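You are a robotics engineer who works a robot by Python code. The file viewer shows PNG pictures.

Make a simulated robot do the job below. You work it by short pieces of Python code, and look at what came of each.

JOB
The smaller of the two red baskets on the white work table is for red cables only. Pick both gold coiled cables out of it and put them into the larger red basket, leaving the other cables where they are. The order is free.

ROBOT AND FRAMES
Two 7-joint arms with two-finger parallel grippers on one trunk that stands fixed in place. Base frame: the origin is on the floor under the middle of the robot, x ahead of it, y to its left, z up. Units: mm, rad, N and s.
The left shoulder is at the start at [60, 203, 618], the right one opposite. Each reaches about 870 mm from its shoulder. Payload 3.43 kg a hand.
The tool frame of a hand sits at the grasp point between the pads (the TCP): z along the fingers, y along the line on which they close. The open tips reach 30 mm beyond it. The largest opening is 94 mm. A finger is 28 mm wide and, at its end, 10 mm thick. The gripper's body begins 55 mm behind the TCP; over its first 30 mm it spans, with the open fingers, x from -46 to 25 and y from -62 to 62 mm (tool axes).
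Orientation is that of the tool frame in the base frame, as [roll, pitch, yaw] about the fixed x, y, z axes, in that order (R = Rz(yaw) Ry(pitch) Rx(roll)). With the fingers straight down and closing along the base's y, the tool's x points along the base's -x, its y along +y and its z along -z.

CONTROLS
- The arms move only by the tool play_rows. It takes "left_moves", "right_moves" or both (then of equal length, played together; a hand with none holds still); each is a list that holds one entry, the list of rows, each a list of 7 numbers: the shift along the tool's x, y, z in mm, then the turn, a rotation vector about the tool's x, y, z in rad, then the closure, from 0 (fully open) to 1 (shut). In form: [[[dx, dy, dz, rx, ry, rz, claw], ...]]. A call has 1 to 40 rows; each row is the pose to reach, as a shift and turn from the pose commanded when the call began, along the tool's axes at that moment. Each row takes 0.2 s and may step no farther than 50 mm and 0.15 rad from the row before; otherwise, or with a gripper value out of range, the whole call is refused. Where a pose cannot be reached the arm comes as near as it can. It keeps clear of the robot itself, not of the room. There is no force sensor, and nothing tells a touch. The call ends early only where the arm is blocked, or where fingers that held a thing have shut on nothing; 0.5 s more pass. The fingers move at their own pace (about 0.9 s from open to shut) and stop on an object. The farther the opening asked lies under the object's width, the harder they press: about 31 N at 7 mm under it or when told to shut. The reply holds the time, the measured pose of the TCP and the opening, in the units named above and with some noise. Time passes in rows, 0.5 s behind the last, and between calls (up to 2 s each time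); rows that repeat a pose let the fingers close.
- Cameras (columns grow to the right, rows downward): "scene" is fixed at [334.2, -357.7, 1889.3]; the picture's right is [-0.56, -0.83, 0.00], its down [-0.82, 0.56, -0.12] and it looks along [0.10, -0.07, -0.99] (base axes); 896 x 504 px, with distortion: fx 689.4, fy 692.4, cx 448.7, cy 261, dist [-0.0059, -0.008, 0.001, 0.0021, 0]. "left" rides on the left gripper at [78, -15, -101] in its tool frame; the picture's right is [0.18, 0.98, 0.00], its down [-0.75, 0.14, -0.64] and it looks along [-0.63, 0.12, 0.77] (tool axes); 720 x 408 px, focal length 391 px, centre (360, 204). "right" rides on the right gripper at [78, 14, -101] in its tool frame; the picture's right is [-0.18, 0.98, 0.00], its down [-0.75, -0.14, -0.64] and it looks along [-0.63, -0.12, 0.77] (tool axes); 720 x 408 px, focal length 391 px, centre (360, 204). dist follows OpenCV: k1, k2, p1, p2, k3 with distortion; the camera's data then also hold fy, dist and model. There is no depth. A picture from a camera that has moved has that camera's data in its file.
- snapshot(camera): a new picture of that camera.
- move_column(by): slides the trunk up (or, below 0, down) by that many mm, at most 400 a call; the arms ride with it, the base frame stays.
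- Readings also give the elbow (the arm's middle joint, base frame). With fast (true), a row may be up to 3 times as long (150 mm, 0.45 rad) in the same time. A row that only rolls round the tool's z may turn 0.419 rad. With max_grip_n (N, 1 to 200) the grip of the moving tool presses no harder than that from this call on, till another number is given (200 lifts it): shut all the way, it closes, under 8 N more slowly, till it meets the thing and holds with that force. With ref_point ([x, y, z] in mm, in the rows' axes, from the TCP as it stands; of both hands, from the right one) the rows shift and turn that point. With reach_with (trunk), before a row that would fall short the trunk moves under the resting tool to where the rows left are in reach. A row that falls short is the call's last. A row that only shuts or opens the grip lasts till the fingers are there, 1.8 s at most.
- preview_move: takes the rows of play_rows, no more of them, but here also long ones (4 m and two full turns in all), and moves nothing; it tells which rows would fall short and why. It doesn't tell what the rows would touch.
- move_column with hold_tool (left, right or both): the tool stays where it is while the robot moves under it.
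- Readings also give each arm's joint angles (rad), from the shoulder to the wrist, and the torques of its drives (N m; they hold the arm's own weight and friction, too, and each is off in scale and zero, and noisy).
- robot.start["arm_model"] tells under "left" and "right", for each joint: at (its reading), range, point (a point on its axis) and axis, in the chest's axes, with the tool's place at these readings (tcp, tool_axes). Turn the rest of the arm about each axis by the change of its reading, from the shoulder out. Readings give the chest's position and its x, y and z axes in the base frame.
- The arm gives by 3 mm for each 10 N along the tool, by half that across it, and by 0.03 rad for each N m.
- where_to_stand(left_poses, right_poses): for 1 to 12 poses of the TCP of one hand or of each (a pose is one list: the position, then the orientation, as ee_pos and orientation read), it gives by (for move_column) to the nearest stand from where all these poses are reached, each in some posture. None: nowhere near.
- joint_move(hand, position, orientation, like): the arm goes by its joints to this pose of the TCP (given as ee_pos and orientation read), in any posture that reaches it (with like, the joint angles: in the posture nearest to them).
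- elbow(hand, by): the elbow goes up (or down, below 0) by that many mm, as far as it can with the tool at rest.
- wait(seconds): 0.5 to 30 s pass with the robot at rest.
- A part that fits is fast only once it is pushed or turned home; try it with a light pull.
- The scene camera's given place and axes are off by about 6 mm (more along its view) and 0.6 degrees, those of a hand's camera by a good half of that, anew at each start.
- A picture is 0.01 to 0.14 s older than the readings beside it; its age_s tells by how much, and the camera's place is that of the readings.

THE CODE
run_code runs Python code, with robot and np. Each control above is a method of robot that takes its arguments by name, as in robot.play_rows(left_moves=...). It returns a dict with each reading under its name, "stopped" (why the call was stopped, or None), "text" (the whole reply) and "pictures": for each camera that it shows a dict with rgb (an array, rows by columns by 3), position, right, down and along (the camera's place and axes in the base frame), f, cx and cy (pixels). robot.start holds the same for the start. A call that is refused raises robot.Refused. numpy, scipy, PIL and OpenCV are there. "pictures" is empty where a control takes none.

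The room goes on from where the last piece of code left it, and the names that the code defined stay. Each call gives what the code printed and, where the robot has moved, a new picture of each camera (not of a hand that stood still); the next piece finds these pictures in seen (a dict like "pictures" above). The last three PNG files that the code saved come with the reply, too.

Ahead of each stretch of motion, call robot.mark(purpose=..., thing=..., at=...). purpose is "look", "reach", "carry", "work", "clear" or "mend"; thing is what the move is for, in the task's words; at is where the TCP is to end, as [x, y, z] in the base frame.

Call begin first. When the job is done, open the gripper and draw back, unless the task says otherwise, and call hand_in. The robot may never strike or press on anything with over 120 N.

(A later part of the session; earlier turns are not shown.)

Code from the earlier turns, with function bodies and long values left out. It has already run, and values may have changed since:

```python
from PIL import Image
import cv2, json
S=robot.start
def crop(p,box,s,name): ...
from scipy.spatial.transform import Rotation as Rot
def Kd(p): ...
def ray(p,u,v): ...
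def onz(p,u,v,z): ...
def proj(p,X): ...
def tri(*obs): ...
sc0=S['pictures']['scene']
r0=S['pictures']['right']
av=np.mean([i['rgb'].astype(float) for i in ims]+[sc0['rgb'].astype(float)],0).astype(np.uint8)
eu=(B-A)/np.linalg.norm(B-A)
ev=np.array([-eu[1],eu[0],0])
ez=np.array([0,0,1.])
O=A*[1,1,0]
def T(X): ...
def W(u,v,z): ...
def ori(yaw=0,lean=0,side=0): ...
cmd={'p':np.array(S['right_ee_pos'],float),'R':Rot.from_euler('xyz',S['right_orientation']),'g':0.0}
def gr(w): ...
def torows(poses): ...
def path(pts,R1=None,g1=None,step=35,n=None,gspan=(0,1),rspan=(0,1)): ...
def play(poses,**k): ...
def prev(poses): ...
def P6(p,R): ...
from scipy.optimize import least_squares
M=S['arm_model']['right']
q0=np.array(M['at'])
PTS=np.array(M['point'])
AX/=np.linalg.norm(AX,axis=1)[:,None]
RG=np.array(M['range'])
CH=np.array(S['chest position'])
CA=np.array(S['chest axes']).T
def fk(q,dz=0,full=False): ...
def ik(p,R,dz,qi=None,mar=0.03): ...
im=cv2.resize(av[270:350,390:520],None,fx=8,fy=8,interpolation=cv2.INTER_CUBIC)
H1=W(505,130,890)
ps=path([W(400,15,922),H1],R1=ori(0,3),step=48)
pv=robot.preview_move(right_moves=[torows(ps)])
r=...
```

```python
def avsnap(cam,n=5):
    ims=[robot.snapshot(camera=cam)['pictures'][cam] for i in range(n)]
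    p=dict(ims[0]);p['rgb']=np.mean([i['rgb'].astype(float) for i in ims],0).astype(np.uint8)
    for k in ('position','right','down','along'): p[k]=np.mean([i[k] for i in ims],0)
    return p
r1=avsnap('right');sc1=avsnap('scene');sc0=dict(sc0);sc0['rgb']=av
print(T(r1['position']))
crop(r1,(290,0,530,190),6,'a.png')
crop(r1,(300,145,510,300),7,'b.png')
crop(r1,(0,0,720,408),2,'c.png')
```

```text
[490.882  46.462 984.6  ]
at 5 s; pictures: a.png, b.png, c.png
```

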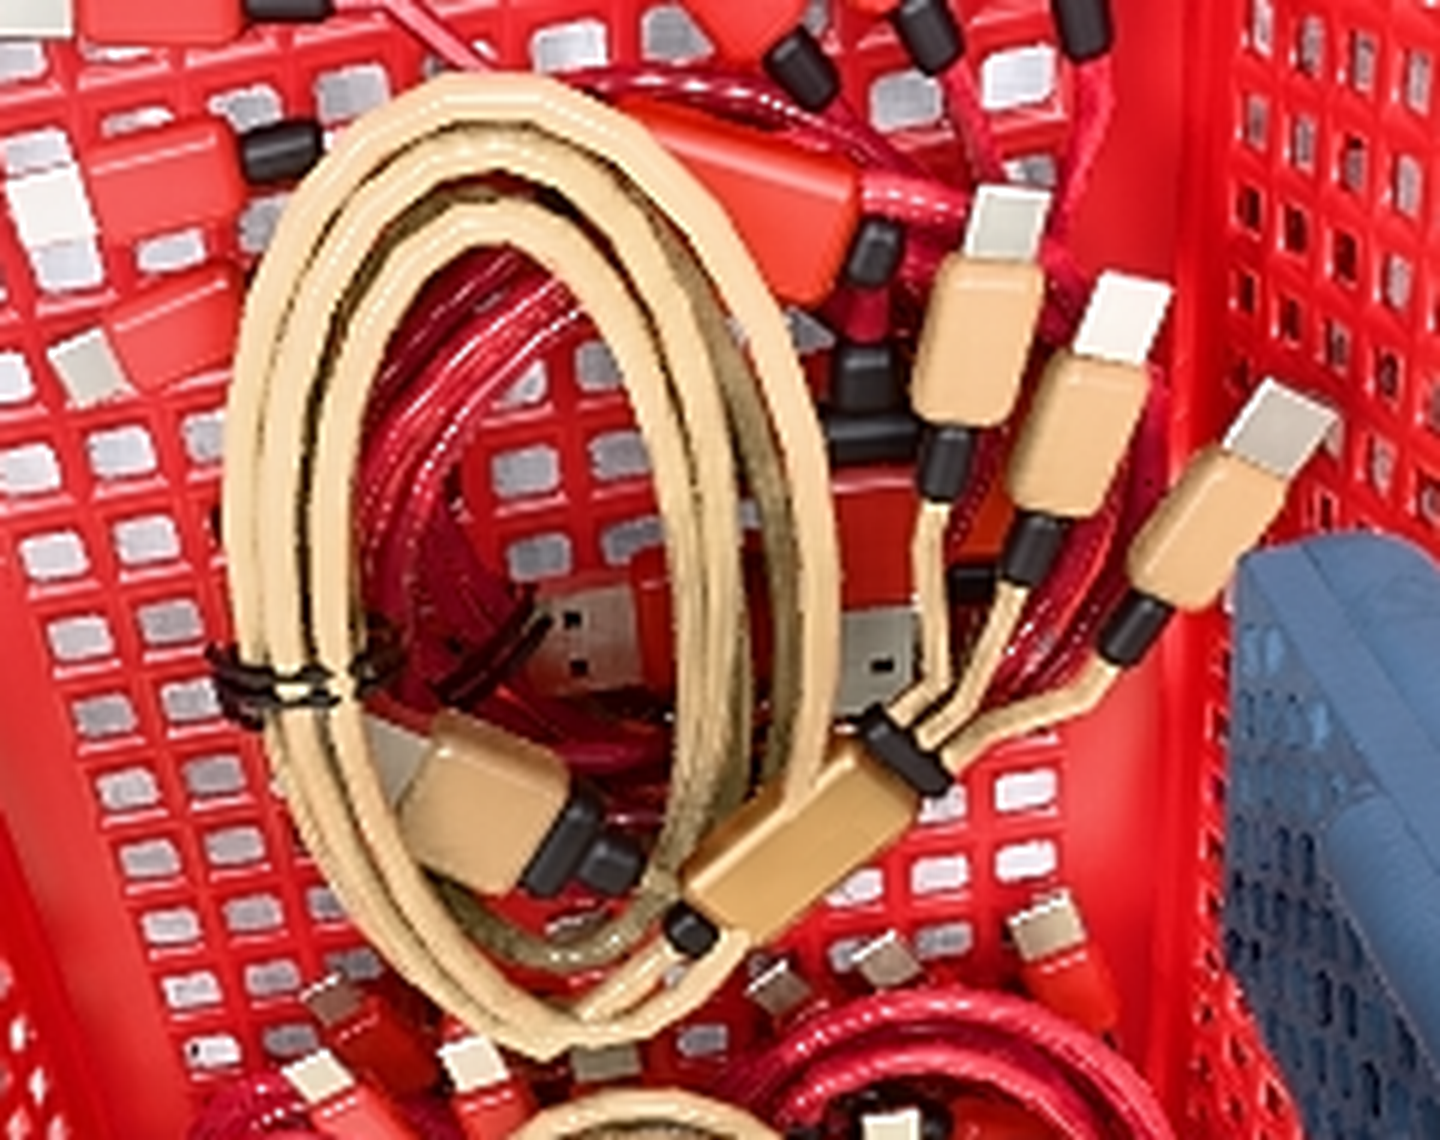

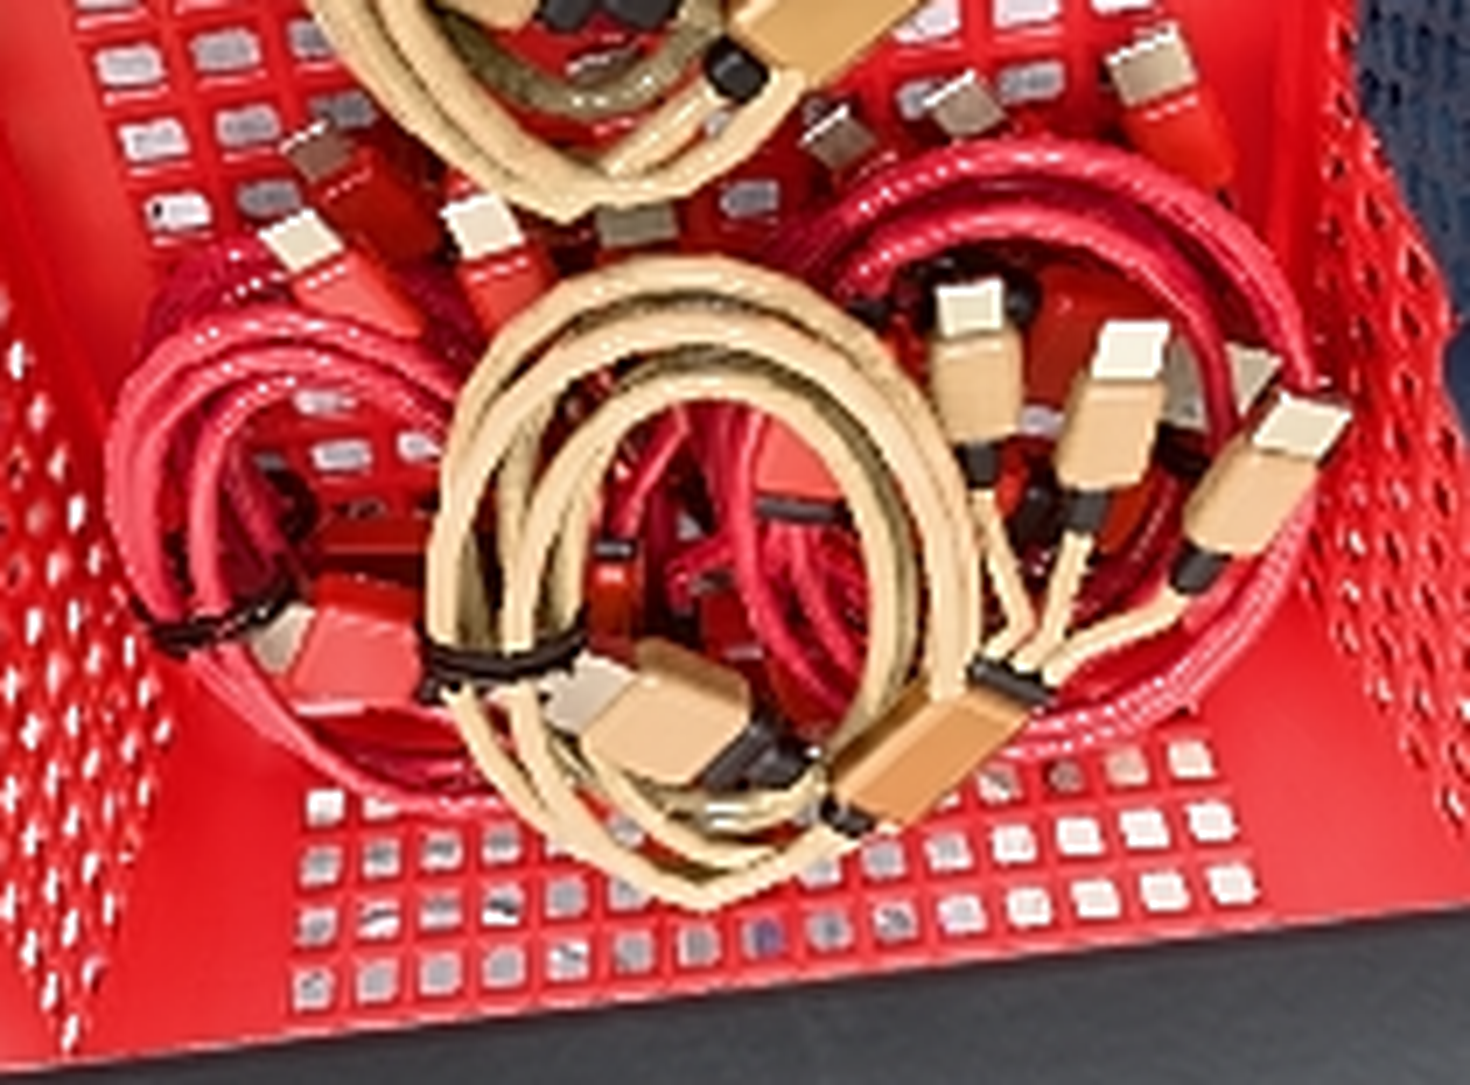

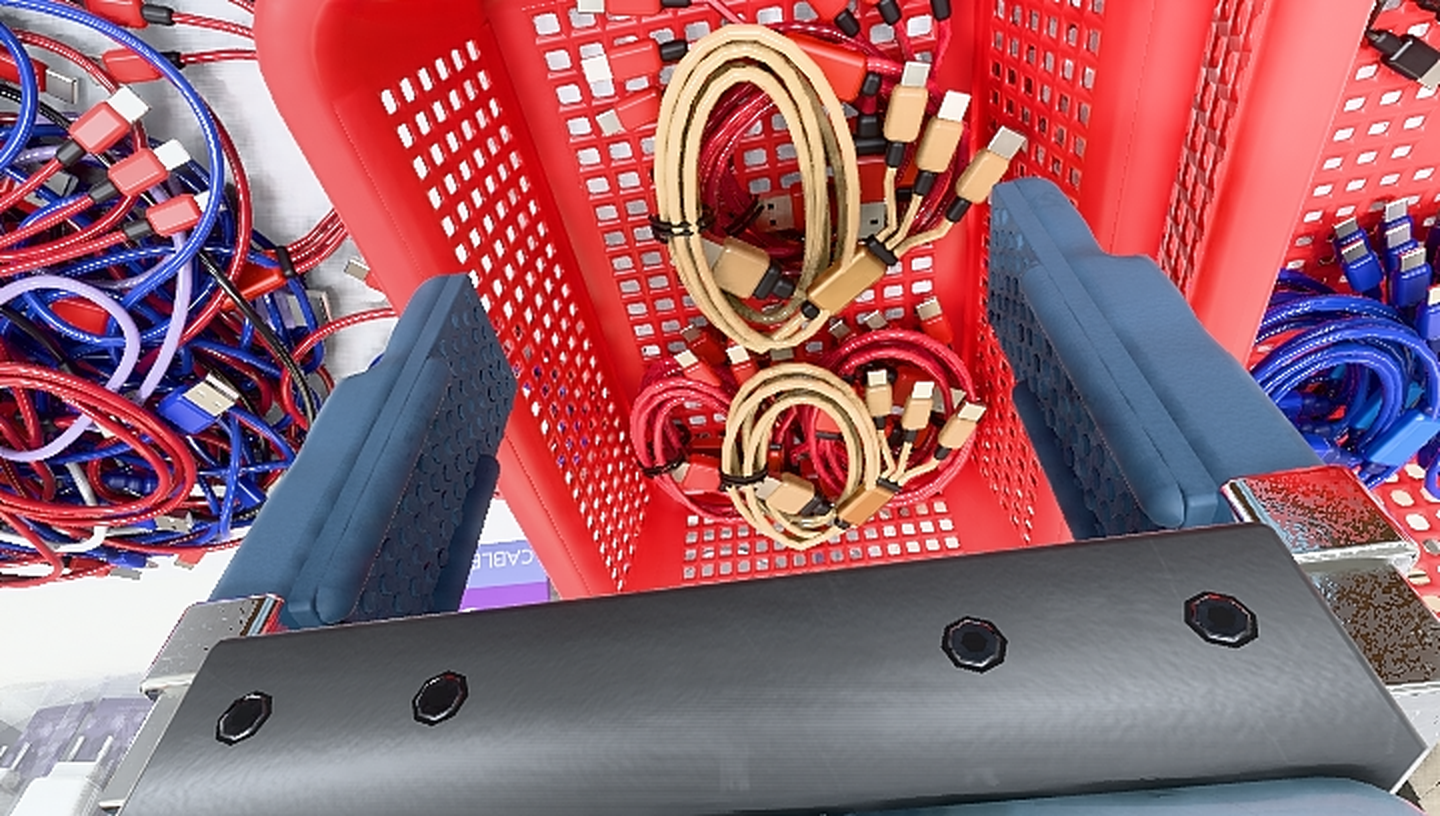

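```python
s8=lambda x,y:(490+x/8-.5,140+y/8-.5)
ra=lambda x,y:(290+x/6-.5,y/6-.5)
rb=lambda x,y:(300+x/7-.5,145+y/7-.5)
F={'1At':(s8(73,843),ra(1280,428)),'1Bt':(s8(131,908),ra(1122,320)),'1Ct':(s8(172,967),ra(1008,222)),
'1Ab':(s8(112,797),ra(1208,530)),'1Bb':(s8(160,862),ra(1078,440)),'1Cb':(s8(194,918),ra(978,345)),
'1sp':(s8(320,705),ra(805,845)),'1col':(s8(262,735),ra(903,752)),'1blk':(s8(388,666),ra(692,928)),'1usb':(s8(470,767),ra(482,812)),'1tie':(s8(540,870),ra(290,685)),
'r1w':(s8(558,1090),ra(48,205)),
'2At':(s8(168,367),rb(1302,425)),'2Bt':(s8(239,433),rb(1130,350)),'2Ct':(s8(311,478),rb(970,307)),'2sp':(s8(392,188),rb(935,755)),'2usb':(s8(525,248),rb(665,725)),'2tie':(s8(595,340),rb(505,665)),
'r2w':(s8(521,585),rb(482,228)),'r2x':(s8(607,603),rb(302,240)),'r2usb':(s8(682,303),rb(355,655)),'r2tie':(s8(735,368),rb(215,625))}
def adj(p,x):
    q=dict(p);R=Rot.from_rotvec(x[3:6])
    q['position']=p['position']+x[:3]
    for k in ('right','down','along'): q[k]=R.apply(p[k])
    return q
def res(x):
    s=adj(sc0,x);o=[]
    for k,(a,b) in F.items():
        r_=ray(s,*a);q_=ray(r1,*b);n=np.cross(r_,q_);n/=np.linalg.norm(n)
        o.append((s['position']-r1['position'])@n/0.6)
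    return np.r_[o,x[:3]/6,x[3:]/0.01]
sol=least_squares(res,np.zeros(6),x_scale=[6]*3+[.01]*3);print(sol.x)
scA=adj(sc0,sol.x)
for k,(a,b) in F.items():
    X,e=tri((sc0,*a),(r1,*b));X2,e2=tri((scA,*a),(r1,*b));print(k,T(X),e[0].round(1),T(X2),e2[0].round(1))
def ortho(p,z,u0,u1,v0,v1,s=6,grid=10):
    U,V=np.meshgrid(np.arange(u0,u1,1/s),np.arange(v1,v0,-1/s))
    X=O+U[...,None]*eu+V[...,None]*ev+z*ez
    m=proj(p,X.reshape(-1,3)).reshape(*U.shape,2).astype(np.float32)
    im=cv2.remap(p['rgb'],m[...,0],m[...,1],cv2.INTER_CUBIC)
    if grid:
        for u in range(int(np.ceil(u0/grid)*grid),u1,grid):
            for v in range(int(np.ceil(v0/grid)*grid),v1,grid):
                cv2.circle(im,(int((u-u0)*s),int((v1-v)*s)),2,(0,255,255),-1)
            cv2.putText(im,str(u),(int((u-u0)*s)-14,14),0,0.45,(0,255,0),1)
        for v in range(int(np.ceil(v0/grid)*grid),v1,grid): cv2.putText(im,str(v),(0,int((v1-v)*s)+4),0,0.45,(0,255,0),1)
    return im
Image.fromarray(np.hstack([ortho(scA,775,420,570,90,330,5),ortho(r1,775,420,570,90,330,5)])).save('a.png')
```

```text
[ 1.825  0.702 -1.034 -0.002  0.004 -0.005]
1At [427.022 152.699 774.675] 1.1 [429.843 149.411 782.316] 0.3
1Bt [440.742 141.765 770.312] 1.0 [443.342 138.33  779.29 ] 0.2
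1Ct [450.77  131.121 769.699] 1.0 [453.164 127.591 779.981] 0.3
1Ab [433.253 162.969 773.542] 0.5 [435.935 159.548 780.952] 0.5
1Bb [445.169 151.543 772.792] 0.9 [447.636 148.041 781.129] 0.0
1Cb [453.812 141.517 770.746] 1.0 [456.102 137.925 780.191] 0.1
1sp [473.403 187.136 779.81 ] 1.6 [475.286 183.773 785.617] 0.1
1col [462.659 180.002 776.39 ] 1.5 [464.724 176.526 782.87 ] 0.1
1blk [486.121 197.406 777.369] 1.4 [487.85  194.153 782.577] 0.3
1usb [505.694 179.136 777.002] 1.6 [507.097 176.127 782.203] 0.2
1tie [521.773 159.514 780.199] 1.3 [522.947 156.883 785.019] 0.6
r1w [534.333 117.118 763.878] 2.3 [535.474 115.299 767.804] 0.3
2At [433.265 252.686 777.785] 1.7 [435.8   249.267 782.056] 0.1
2Bt [449.95  241.89  774.507] 1.8 [452.27  238.477 779.001] 0.1
2Ct [465.807 235.015 772.448] 1.5 [467.916 231.635 777.033] 0.2
2sp [473.725 295.735 780.242] 1.6 [475.869 292.498 783.454] 0.4
2usb [503.279 287.847 777.527] 2.1 [505.172 284.855 780.462] 0.0
2tie [519.22  269.441 782.011] 1.9 [520.957 266.676 784.757] 0.2
r2w [512.843 220.026 767.146] 2.1 [514.417 217.119 771.103] 0.1
r2x [531.09  218.758 766.66 ] 2.2 [532.59  216.181 769.927] 0.1
r2usb [538.925 284.586 763.705] 2.2 [540.654 281.914 766.251] 0.1
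r2tie [551.559 270.752 769.255] 3.1 [553.245 268.386 771.39 ] 0.8
at 5 s; pictures: a.png
```

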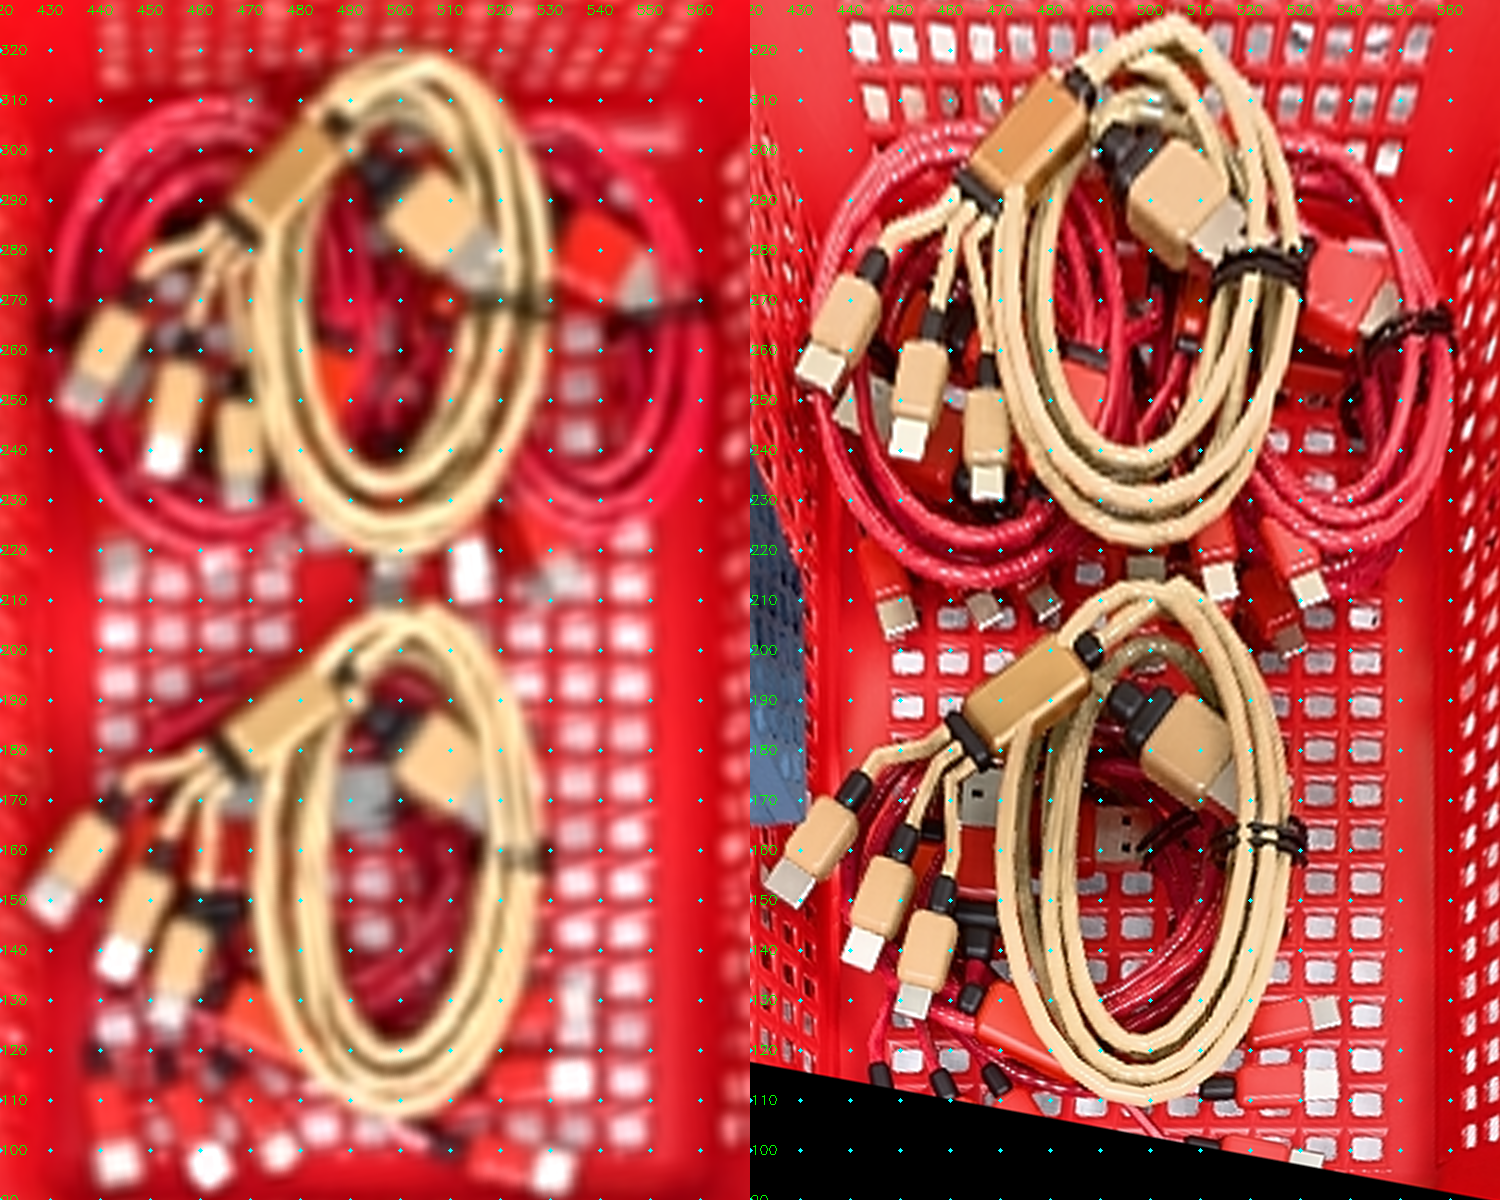

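```python
robot.mark(purpose='reach',thing='near gold coiled cable',at=[float(x) for x in W(520.5,146,803)])
ps=path([W(520.5,145,830)],R1=ori(-8,0),g1=gr(32),step=25,gspan=(0,0.7))
print(len(ps));prev(ps)
r=play(ps)
r2=avsnap('right');print(T(r2['position']))
crop(r2,(200,0,620,330),4,'a.png')
```

```text
4
every row is in reach
stopped None t 6.3
T [518.869 144.913 830.   ] cmd [520.5 145.  830. ] rot err [ 0.001  0.002 -0.   ] w 32.3
q [0.243, 0.148, -0.531, 1.159, -0.176, 1.607, 0.099] tau [-3.24, -10.64, 1.39, -6.65, -0.05, -0.05, -0.01] elbow [ 499.757 -172.513  988.6  ] chest [0.9, -1.4, 687.3]
[495.63   69.566 933.1  ]
at 6 s; pictures: scene, right, a.png
```

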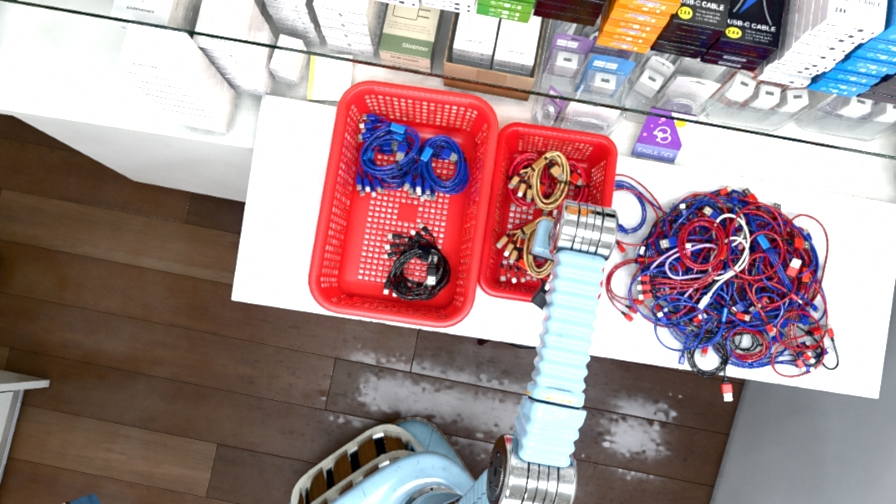

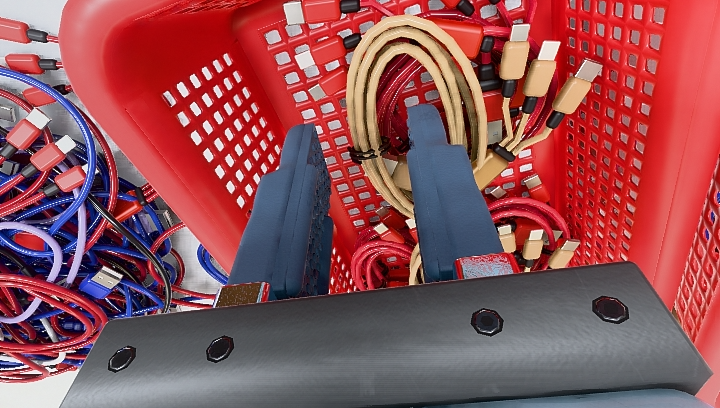

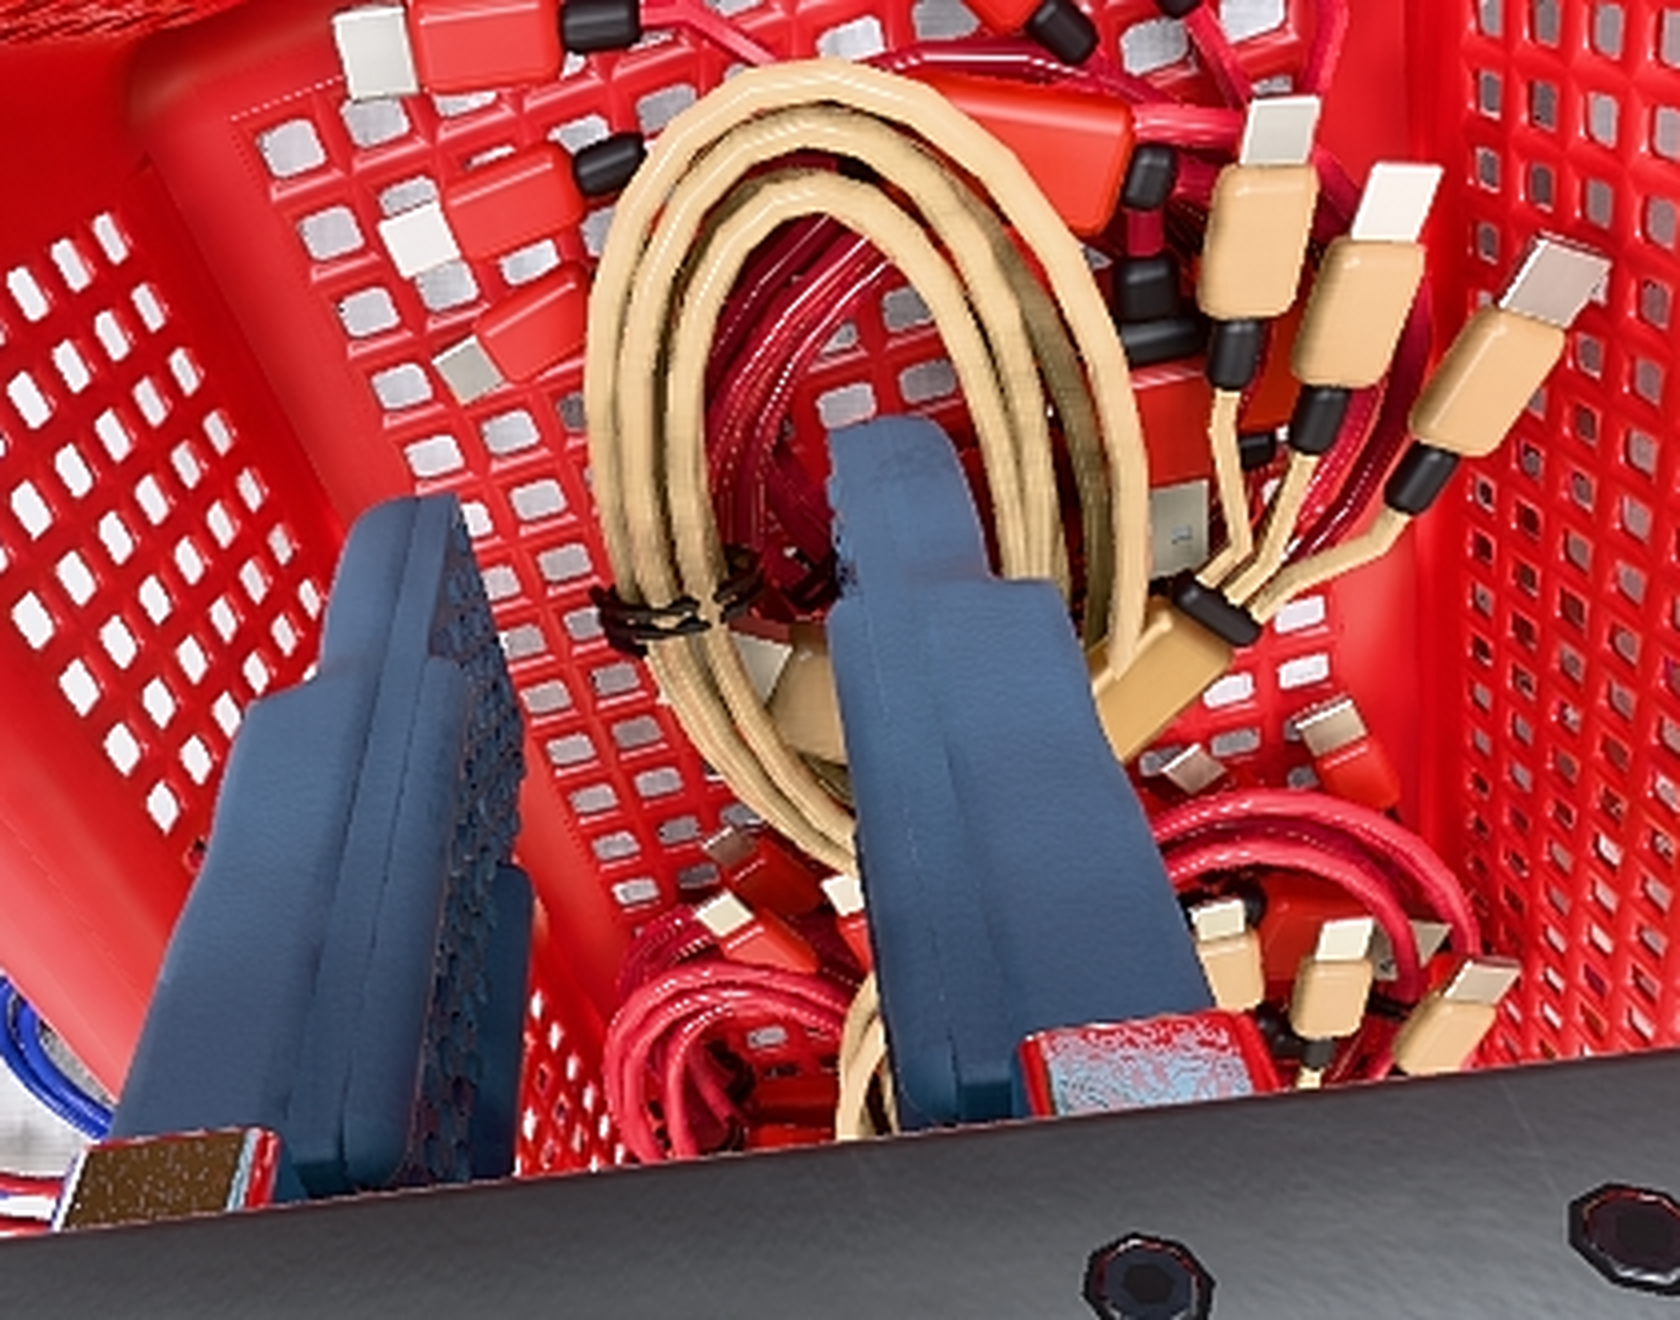

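```python
rc=lambda x,y:(200+x/4-.5,y/4-.5)
G={'1At':rc(1555,283),'1Bt':rc(1395,202),'1Ct':rc(1280,130),'1Ab':rc(1487,383),'1Bb':rc(1358,316),'1Cb':rc(1258,244),'1col':rc(1215,607),'1tie':rc(662,620),'r1w':rc(419,240),'2At':rc(1482,982),'2Bt':rc(1343,940),'2Ct':rc(1218,920),'r2x':rc(724,914)}
OBS={k:{'s':F[k][0],'r1':F[k][1]} for k in F}
for k in G: OBS[k]['r2']=G[k]
extra={'rblk1':(ra(280,152),rc(608,164)),'rlow':(ra(88,368),rc(468,370)),'rblk2':(ra(800,68),rc(1062,30)),'rblk3':(ra(872,252),rc(1150,177)),'gCblk':(ra(945,463),rc(1233,353)),'gBblk':(ra(1030,550),rc(1318,420)),'gAblk':(ra(1135,628),rc(1420,480)),
'h1':(ra(28,467),rc(433,456)),'h2':(ra(122,455),rc(510,431)),'h3':(ra(146,540),rc(536,499)),'h4':(ra(1026,860),rc(1302,669)),'h5':(ra(150,858),rc(570,749)),'h6':(ra(192,992),rc(615,847)),'h7':(ra(1027,790),rc(1300,613)),
'rsplc':(ra(822,300),rc(1103,232)),'rp':(ra(1044,925),rc(1330,727))}
for k,(a,b) in extra.items(): OBS[k]={'r1':a,'r2':b}
# nominal camera in tool frame
def camR(p): 
    U,_,Vt=np.linalg.svd(np.array([p['right'],p['down'],p['along']]).T);return U@Vt
Rt2=cmd['R'].as_matrix()
Ct_R=Rot.from_euler('xyz',S['right_orientation']).as_matrix().T@camR(r0)
print(Ct_R.T, Rt2.T@(r2['position']-cmd['p']))
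Ct_p=np.array([78,14.5,-101.])
toolcam=dict(r0);toolcam.update(position=Ct_p,right=Ct_R[:,0],down=Ct_R[:,1],along=Ct_R[:,2])
def adjh(p,x):
    q=dict(p);C=camR(p);q['position']=p['position']+C@x[:3];C=C@Rot.from_rotvec(x[3:6]).as_matrix()
    q['right'],q['down'],q['along']=C.T;return q
f25=lambda x,y:(x/2.5-.5,y/2.5-.5)
TIP=[((1,-47),f25(583,341),1),((-1,-47),f25(647,480),3),((1,47),f25(1241,232),1),((-1,47),f25(1235,398),3),((1,-16.1),rc(453,494),1),((1,16.1),rc(830,430),1),((-1,-16.1),rc(524,718),3)]
for (sx,y),uv,_ in TIP:
    print(sx,y,onz(toolcam,*uv,30))
CAM={'r1':r1,'r2':r2}
def BA(usetip=True):
    names=list(CAM)
    def cams(x):
        c={'s':adj(sc0,x[:6])}
        for i,k in enumerate(names): c[k]=adj(adjh(CAM[k],x[6:12]),x[13+6*i:19+6*i])
        return c
    def pts(c):
        out={}
        for k,o in OBS.items():
            A=np.zeros((3,3));b=np.zeros(3)
            for n,uv in o.items():
                r_=ray(c[n],*uv);Mm=(np.eye(3)-np.outer(r_,r_))*(0.2 if n=='s' else 1);A+=Mm;b+=Mm@c[n]['position']
            out[k]=np.linalg.solve(A,b)
        return out
    def res(x):
        c=cams(x);X=pts(c);o=[]
        for k,ob in OBS.items():
            for n,uv in ob.items(): o+=list((proj(c[n],X[k])[0]-uv)/(0.4 if n=='s' else 0.6))
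        if usetip:
            tc=adjh(toolcam,x[6:12])
            for (sx,y),uv,sg in TIP: o+=list((proj(tc,[sx*(11+x[12]),y,30])[0]-uv)/sg/1.5)
        return np.r_[o,x/sig]
    sig=np.array([5]*3+[.008]*3+[2.5]*3+[.005]*3+[3]+([.4]*3+[.001]*3)*len(names))
    s=least_squares(res,np.zeros(len(sig)),x_scale=sig,loss='soft_l1',f_scale=2)
    c=cams(s.x);return s.x,c,pts(c)
x_a,c_a,X_a=BA(False);x_b,c_b,X_b=BA(True)
print(x_a);print(x_b)
for k in OBS: print(k,T(X_a[k]).round(1),T(X_b[k]).round(1))
```

```text
[[-0.182  0.983  0.   ]
 [-0.754 -0.139 -0.642]
 [-0.631 -0.117  0.767]] [  78.162   14.13  -103.1  ]
1 -47 [ 12.284 -47.038  30.   ]
-1 -47 [-15.131 -46.756  30.   ]
1 47 [11.949 50.914 30.   ]
-1 47 [-16.347  51.006  30.   ]
1 -16.1 [ 12.032 -15.634  30.   ]
1 16.1 [12.067 19.527 30.   ]
-1 -16.1 [-14.301 -15.061  30.   ]
[-0.358 -1.275 -2.183 -0.004  0.004 -0.004 -2.904 -0.248  0.331 -0.008
 -0.002 -0.003  0.     0.192 -0.655  0.614 -0.001 -0.001 -0.    -0.19
  0.672 -0.587  0.001  0.     0.   ]
[ 0.021 -1.302 -2.718 -0.004  0.003 -0.003 -1.79  -2.712  5.051 -0.006
 -0.002 -0.003  2.18   0.111 -0.662  0.696 -0.001 -0.001 -0.    -0.112
  0.68  -0.658  0.001  0.     0.   ]
1At [434.4 150.8 784.4] [433.3 152.4 778.3]
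1Bt [447.8 139.6 781.4] [446.7 141.1 775.3]
1Ct [457.6 129.1 781.8] [456.6 130.6 775.8]
1Ab [440.  160.4 783.1] [438.9 162.1 777. ]
1Bb [451.9 149.3 782.8] [450.9 150.9 776.7]
1Cb [460.4 139.2 782. ] [459.4 140.8 775.9]
1sp [479.5 184.9 787.8] [478.6 186.7 781.6]
1col [468.9 177.6 785. ] [467.9 179.4 778.9]
1blk [491.8 195.2 784.9] [490.9 197.1 778.6]
1usb [511.  177.3 784.5] [510.2 179.1 778.3]
1tie [526.5 157.9 787.9] [525.8 159.6 781.8]
r1w [539.6 116.8 770.3] [538.9 118.2 764.3]
2At [440.1 250.1 784.8] [439.  252.2 778.5]
2Bt [456.6 239.4 781.7] [455.6 241.5 775.4]
2Ct [472.  232.5 779.7] [471.  234.6 773.4]
2sp [479.7 293.2 786.5] [478.8 295.6 780. ]
2usb [509.1 285.6 783.6] [508.3 288.  777.1]
2tie [524.7 267.5 787.8] [524.  269.8 781.3]
r2w [518.5 218.2 773.9] [517.7 220.2 767.5]
r2x [536.7 217.3 772.6] [536.  219.3 766.2]
r2usb [544.4 282.7 769.8] [543.9 285.1 763.1]
r2tie [557.6 269.1 774.8] [557.  271.5 768.3]
rblk1 [517.7 114.1 776.5] [516.9 115.3 771.2]
rlow [540.1 131.4 770.8] [539.4 132.8 765.1]
rblk2 [471.7 121.7 757.8] [470.8 123.1 751.8]
rblk3 [468.5 131.5 777.1] [467.6 133.1 770.9]
gCblk [463.5 150.2 781.1] [462.5 151.8 775. ]
gBblk [456.2 159.5 782.7] [455.1 161.1 776.6]
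gAblk [446.7 168.9 784. ] [445.7 170.5 778. ]
h1 [551.2 144.5 759.9] [550.6 146.  754. ]
h2 [543.9 149.5 749. ] [543.2 151.  743. ]
h3 [542.8 156.7 754.6] [542.1 158.3 748.5]
h4 [449.7 222.6 744.5] [448.7 224.2 738.4]
h5 [553.4 197.4 752.1] [552.8 199.2 745.8]
h6 [554.  219.1 750.2] [553.4 221.  743.9]
h7 [449.9 211.2 746.2] [448.9 212.8 740.1]
rsplc [472.5 138.  770.6] [471.6 139.5 764.4]
rp [450.6 220.9 760.1] [449.6 222.6 754. ]
at 6 s; pictures: none, as the robot has not moved
```

```python
def BA():
    names=list(CAM)
    def cams(x):
        c={'s':adj(sc0,x[:6])}
        for i,k in enumerate(names): c[k]=adj(adjh(CAM[k],x[6:12]),x[14+6*i:20+6*i])
        return c
    def pts(c):
        out={}
        for k,o in OBS.items():
            A=np.zeros((3,3));b=np.zeros(3)
            for n,uv in o.items():
                r_=ray(c[n],*uv);Mm=(np.eye(3)-np.outer(r_,r_))*(0.2 if n=='s' else 1);A+=Mm;b+=Mm@c[n]['position']
            out[k]=np.linalg.solve(A,b)
        return out
    def res(x):
        c=cams(x);X=pts(c);o=[]
        for k,ob in OBS.items():
            for n,uv in ob.items(): o+=list((proj(c[n],X[k])[0]-uv)/(0.4 if n=='s' else 0.6))
        tc=adjh(toolcam,x[6:12])
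        for (sx,y),uv,sg in TIP: o+=list((proj(tc,[sx*(13+x[12]),y+np.sign(y)*x[13],30])[0]-uv)/sg)
        return np.r_[o,x/sig]
    sig=np.array([5]*3+[.008]*3+[2.5]*3+[.005]*3+[2,2]+([.5]*3+[.001]*3)*len(names))
    s=least_squares(res,np.zeros(len(sig)),x_scale=sig,loss='soft_l1',f_scale=2)
    c=cams(s.x);return s.x,c,pts(c)
xb,cb,Xb=BA();print(xb)
for k in OBS: print(k,T(Xb[k]).round(1))
def foot(im,u0,v1,s,p,R,w):
    for sg in (-1,1):
        c=[T(p+R.apply([x,sg*y,30])) for x,y in [(-14,w/2),(14,w/2),(14,w/2+10),(-14,w/2+10)]]
        cv2.polylines(im,[np.array([[(a[0]-u0)*s,(v1-a[1])*s] for a in c],np.int32)],True,(0,0,255),2)
    return im
ims=[foot(ortho(cb[k],782,460,560,100,215,6),460,215,6,W(523,146,800),ori(-8),32) for k in ('s','r1','r2')]
Image.fromarray(np.hstack(ims)).save('a.png')
```

```text
[-0.261 -0.77  -1.971 -0.003  0.004 -0.003 -2.008 -1.969  1.26  -0.005
 -0.001 -0.002  0.514  1.228  0.271 -0.74   0.813 -0.001 -0.001 -0.
 -0.268  0.755 -0.773  0.     0.     0.   ]
1At [432.9 150.1 781.9]
1Bt [446.3 138.8 778.9]
1Ct [456.2 128.3 779.4]
1Ab [438.5 159.7 780.6]
1Bb [450.4 148.6 780.3]
1Cb [458.9 138.5 779.5]
1sp [478.1 184.3 785.2]
1col [467.4 177.  782.4]
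1blk [490.4 194.7 782.2]
1usb [509.7 176.7 781.8]
1tie [525.2 157.3 785.2]
r1w [538.4 116.1 767.5]
2At [438.6 249.6 782. ]
2Bt [455.1 239.  778.9]
2Ct [470.5 232.1 776.9]
2sp [478.2 292.9 783.5]
2usb [507.7 285.3 780.6]
2tie [523.4 267.2 784.8]
r2w [517.1 217.7 771. ]
r2x [535.4 216.9 769.6]
r2usb [543.2 282.4 766.6]
r2tie [556.3 268.8 771.7]
rblk1 [516.4 113.4 773.6]
rlow [539.1 131.1 767.2]
rblk2 [470.3 120.8 755.5]
rblk3 [467.1 130.7 774.6]
gCblk [462.  149.5 778.5]
gBblk [454.6 158.9 780. ]
gAblk [445.2 168.3 781.4]
h1 [550.2 144.2 756.2]
h2 [542.9 149.3 744.9]
h3 [541.8 156.5 750.7]
h4 [448.2 221.8 741.9]
h5 [552.2 197.1 748.8]
h6 [552.8 218.8 747. ]
h7 [448.3 210.4 743.6]
rsplc [471.1 137.1 768.3]
rp [449.1 220.3 757.4]
at 6 s; pictures: a.png
```

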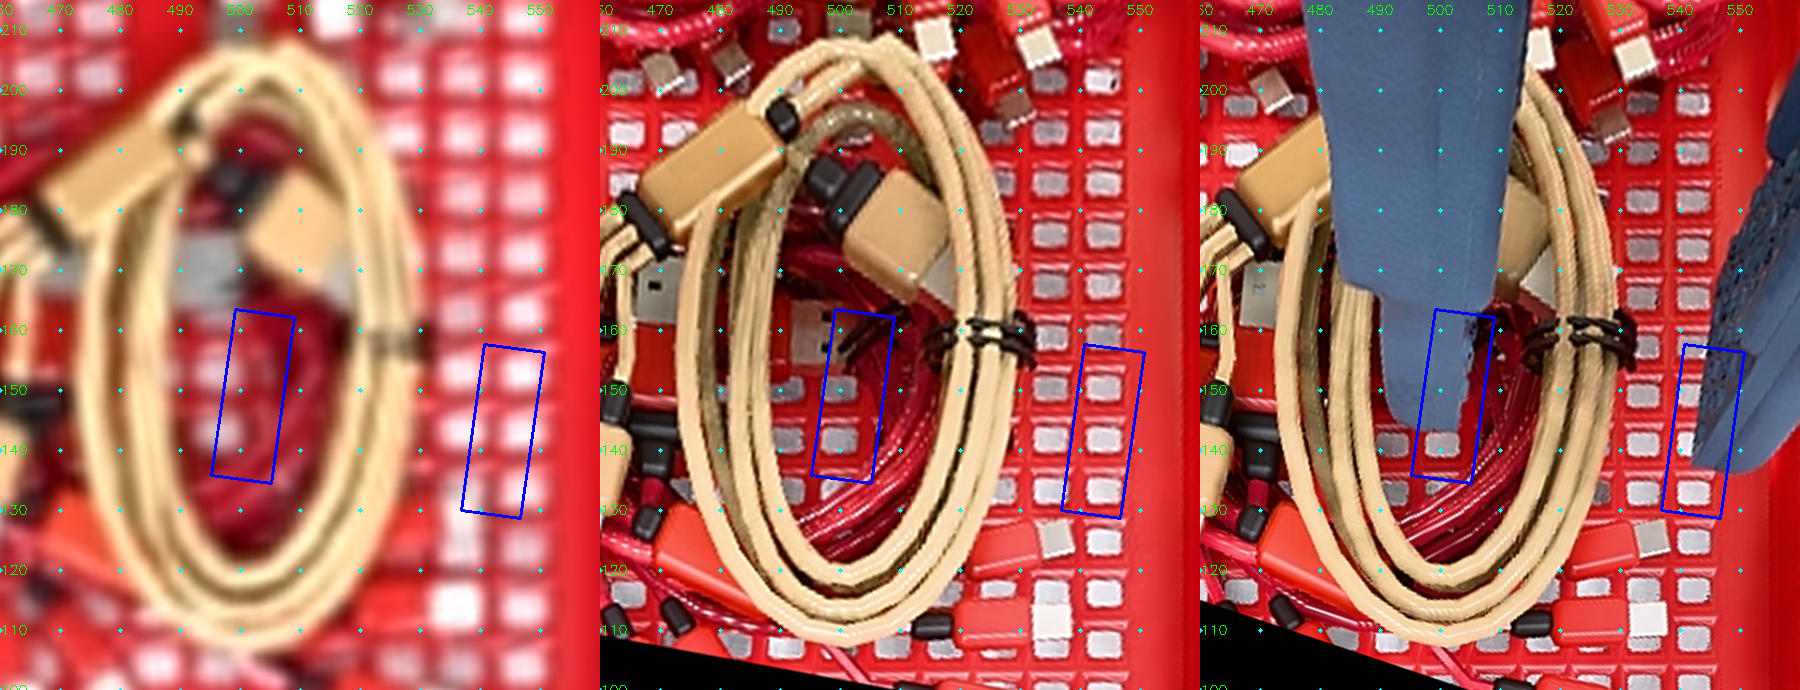

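```python
G1=W(523,145,803)
robot.mark(purpose='reach',thing='near gold coiled cable',at=[float(x) for x in G1])
ps=path([G1],n=4)
ps.append((ps[-1][0],ps[-1][1],1.0))
r=play(ps)
r3=avsnap('right',3)
crop(r3,(200,0,620,330),4,'a.png')
```

```text
stopped None t 8.1
T [523.198 145.248 805.8  ] cmd [523. 145. 803.] rot err [-0.002  0.001 -0.002] w 11.9
q [0.253, 0.141, -0.534, 1.244, -0.176, 1.525, 0.098] tau [-2.99, -10.37, 1.11, -6.55, -0.04, 0.12, 0.02] elbow [ 503.557 -174.989  992.   ] chest [1.0, -1.4, 687.3]
at 8 s; pictures: scene, right, a.png
```

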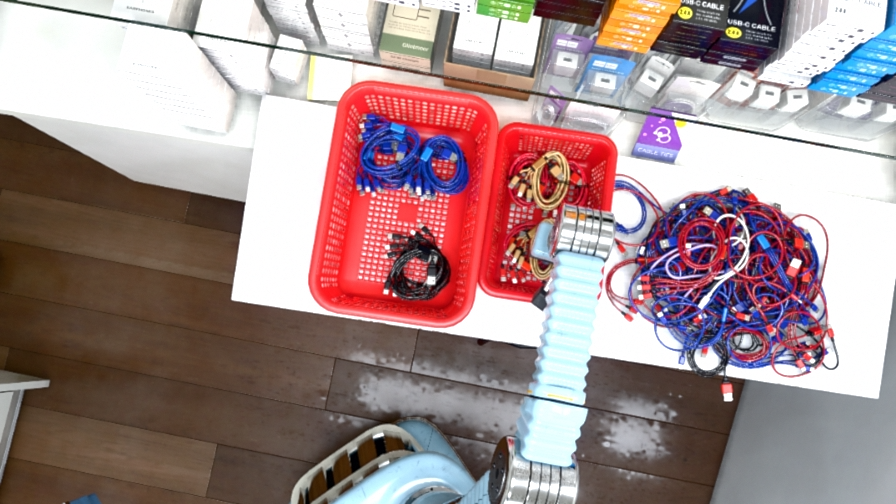

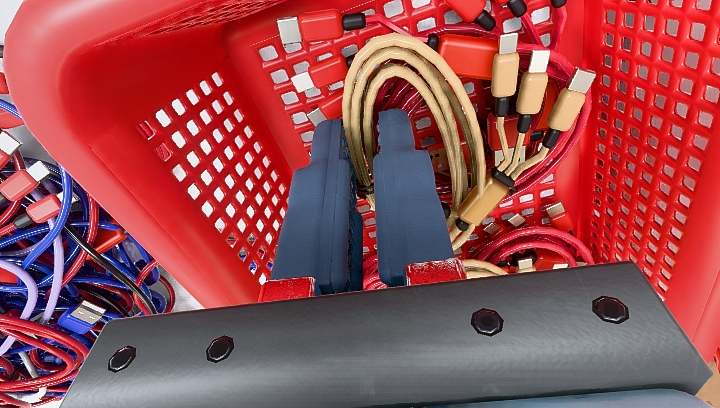

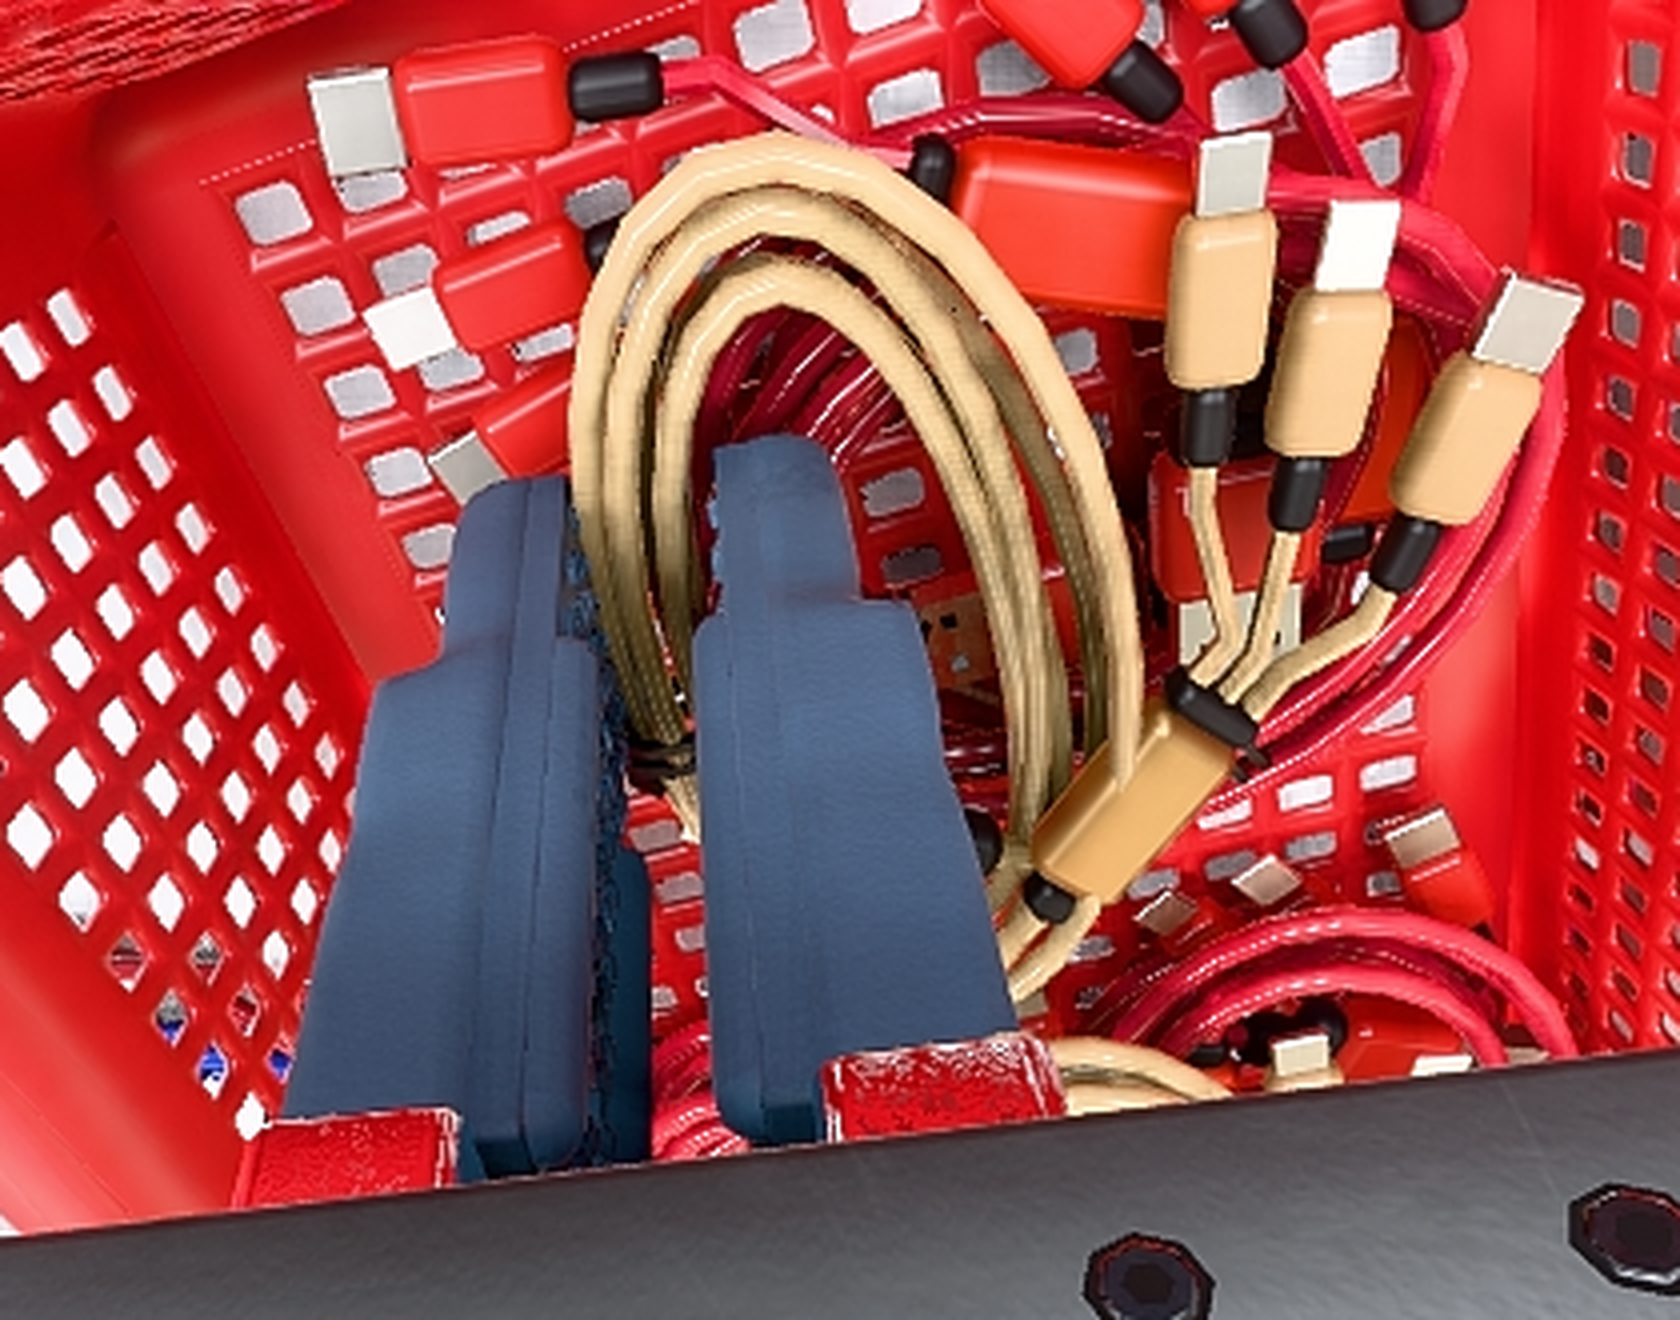

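```python
robot.mark(purpose='carry',thing='near gold coiled cable to the larger red basket',at=[float(x) for x in W(255,140,785)])
ps=path([W(523,145,850),W(515,143,898)],R1=ori(-8,3),step=28)
print(len(ps));prev(ps)
r=play(ps)
r4=avsnap('right',4);sc4=avsnap('scene',4)
crop(r4,(200,0,620,330),4,'a.png')
crop(sc4,(470,130,630,320),5,'b.png')
Image.fromarray(ortho(cb['s'],748,110,430,-20,400,3,grid=20)).save('c.png')
```

```text
6
every row is in reach
stopped None t 9.7
T [514.441 143.803 900.9  ] cmd [515. 143. 898.] rot err [-0.001  0.003 -0.004] w 9.2
q [0.236, 0.183, -0.515, 0.894, -0.169, 1.796, 0.086] tau [-2.66, -10.21, 0.78, -6.57, 0.09, 0.06, -0.02] elbow [ 492.068 -164.232  984.6  ] chest [1.0, -1.4, 687.2]
at 10 s; pictures: scene, right, a.png, b.png, c.png
```

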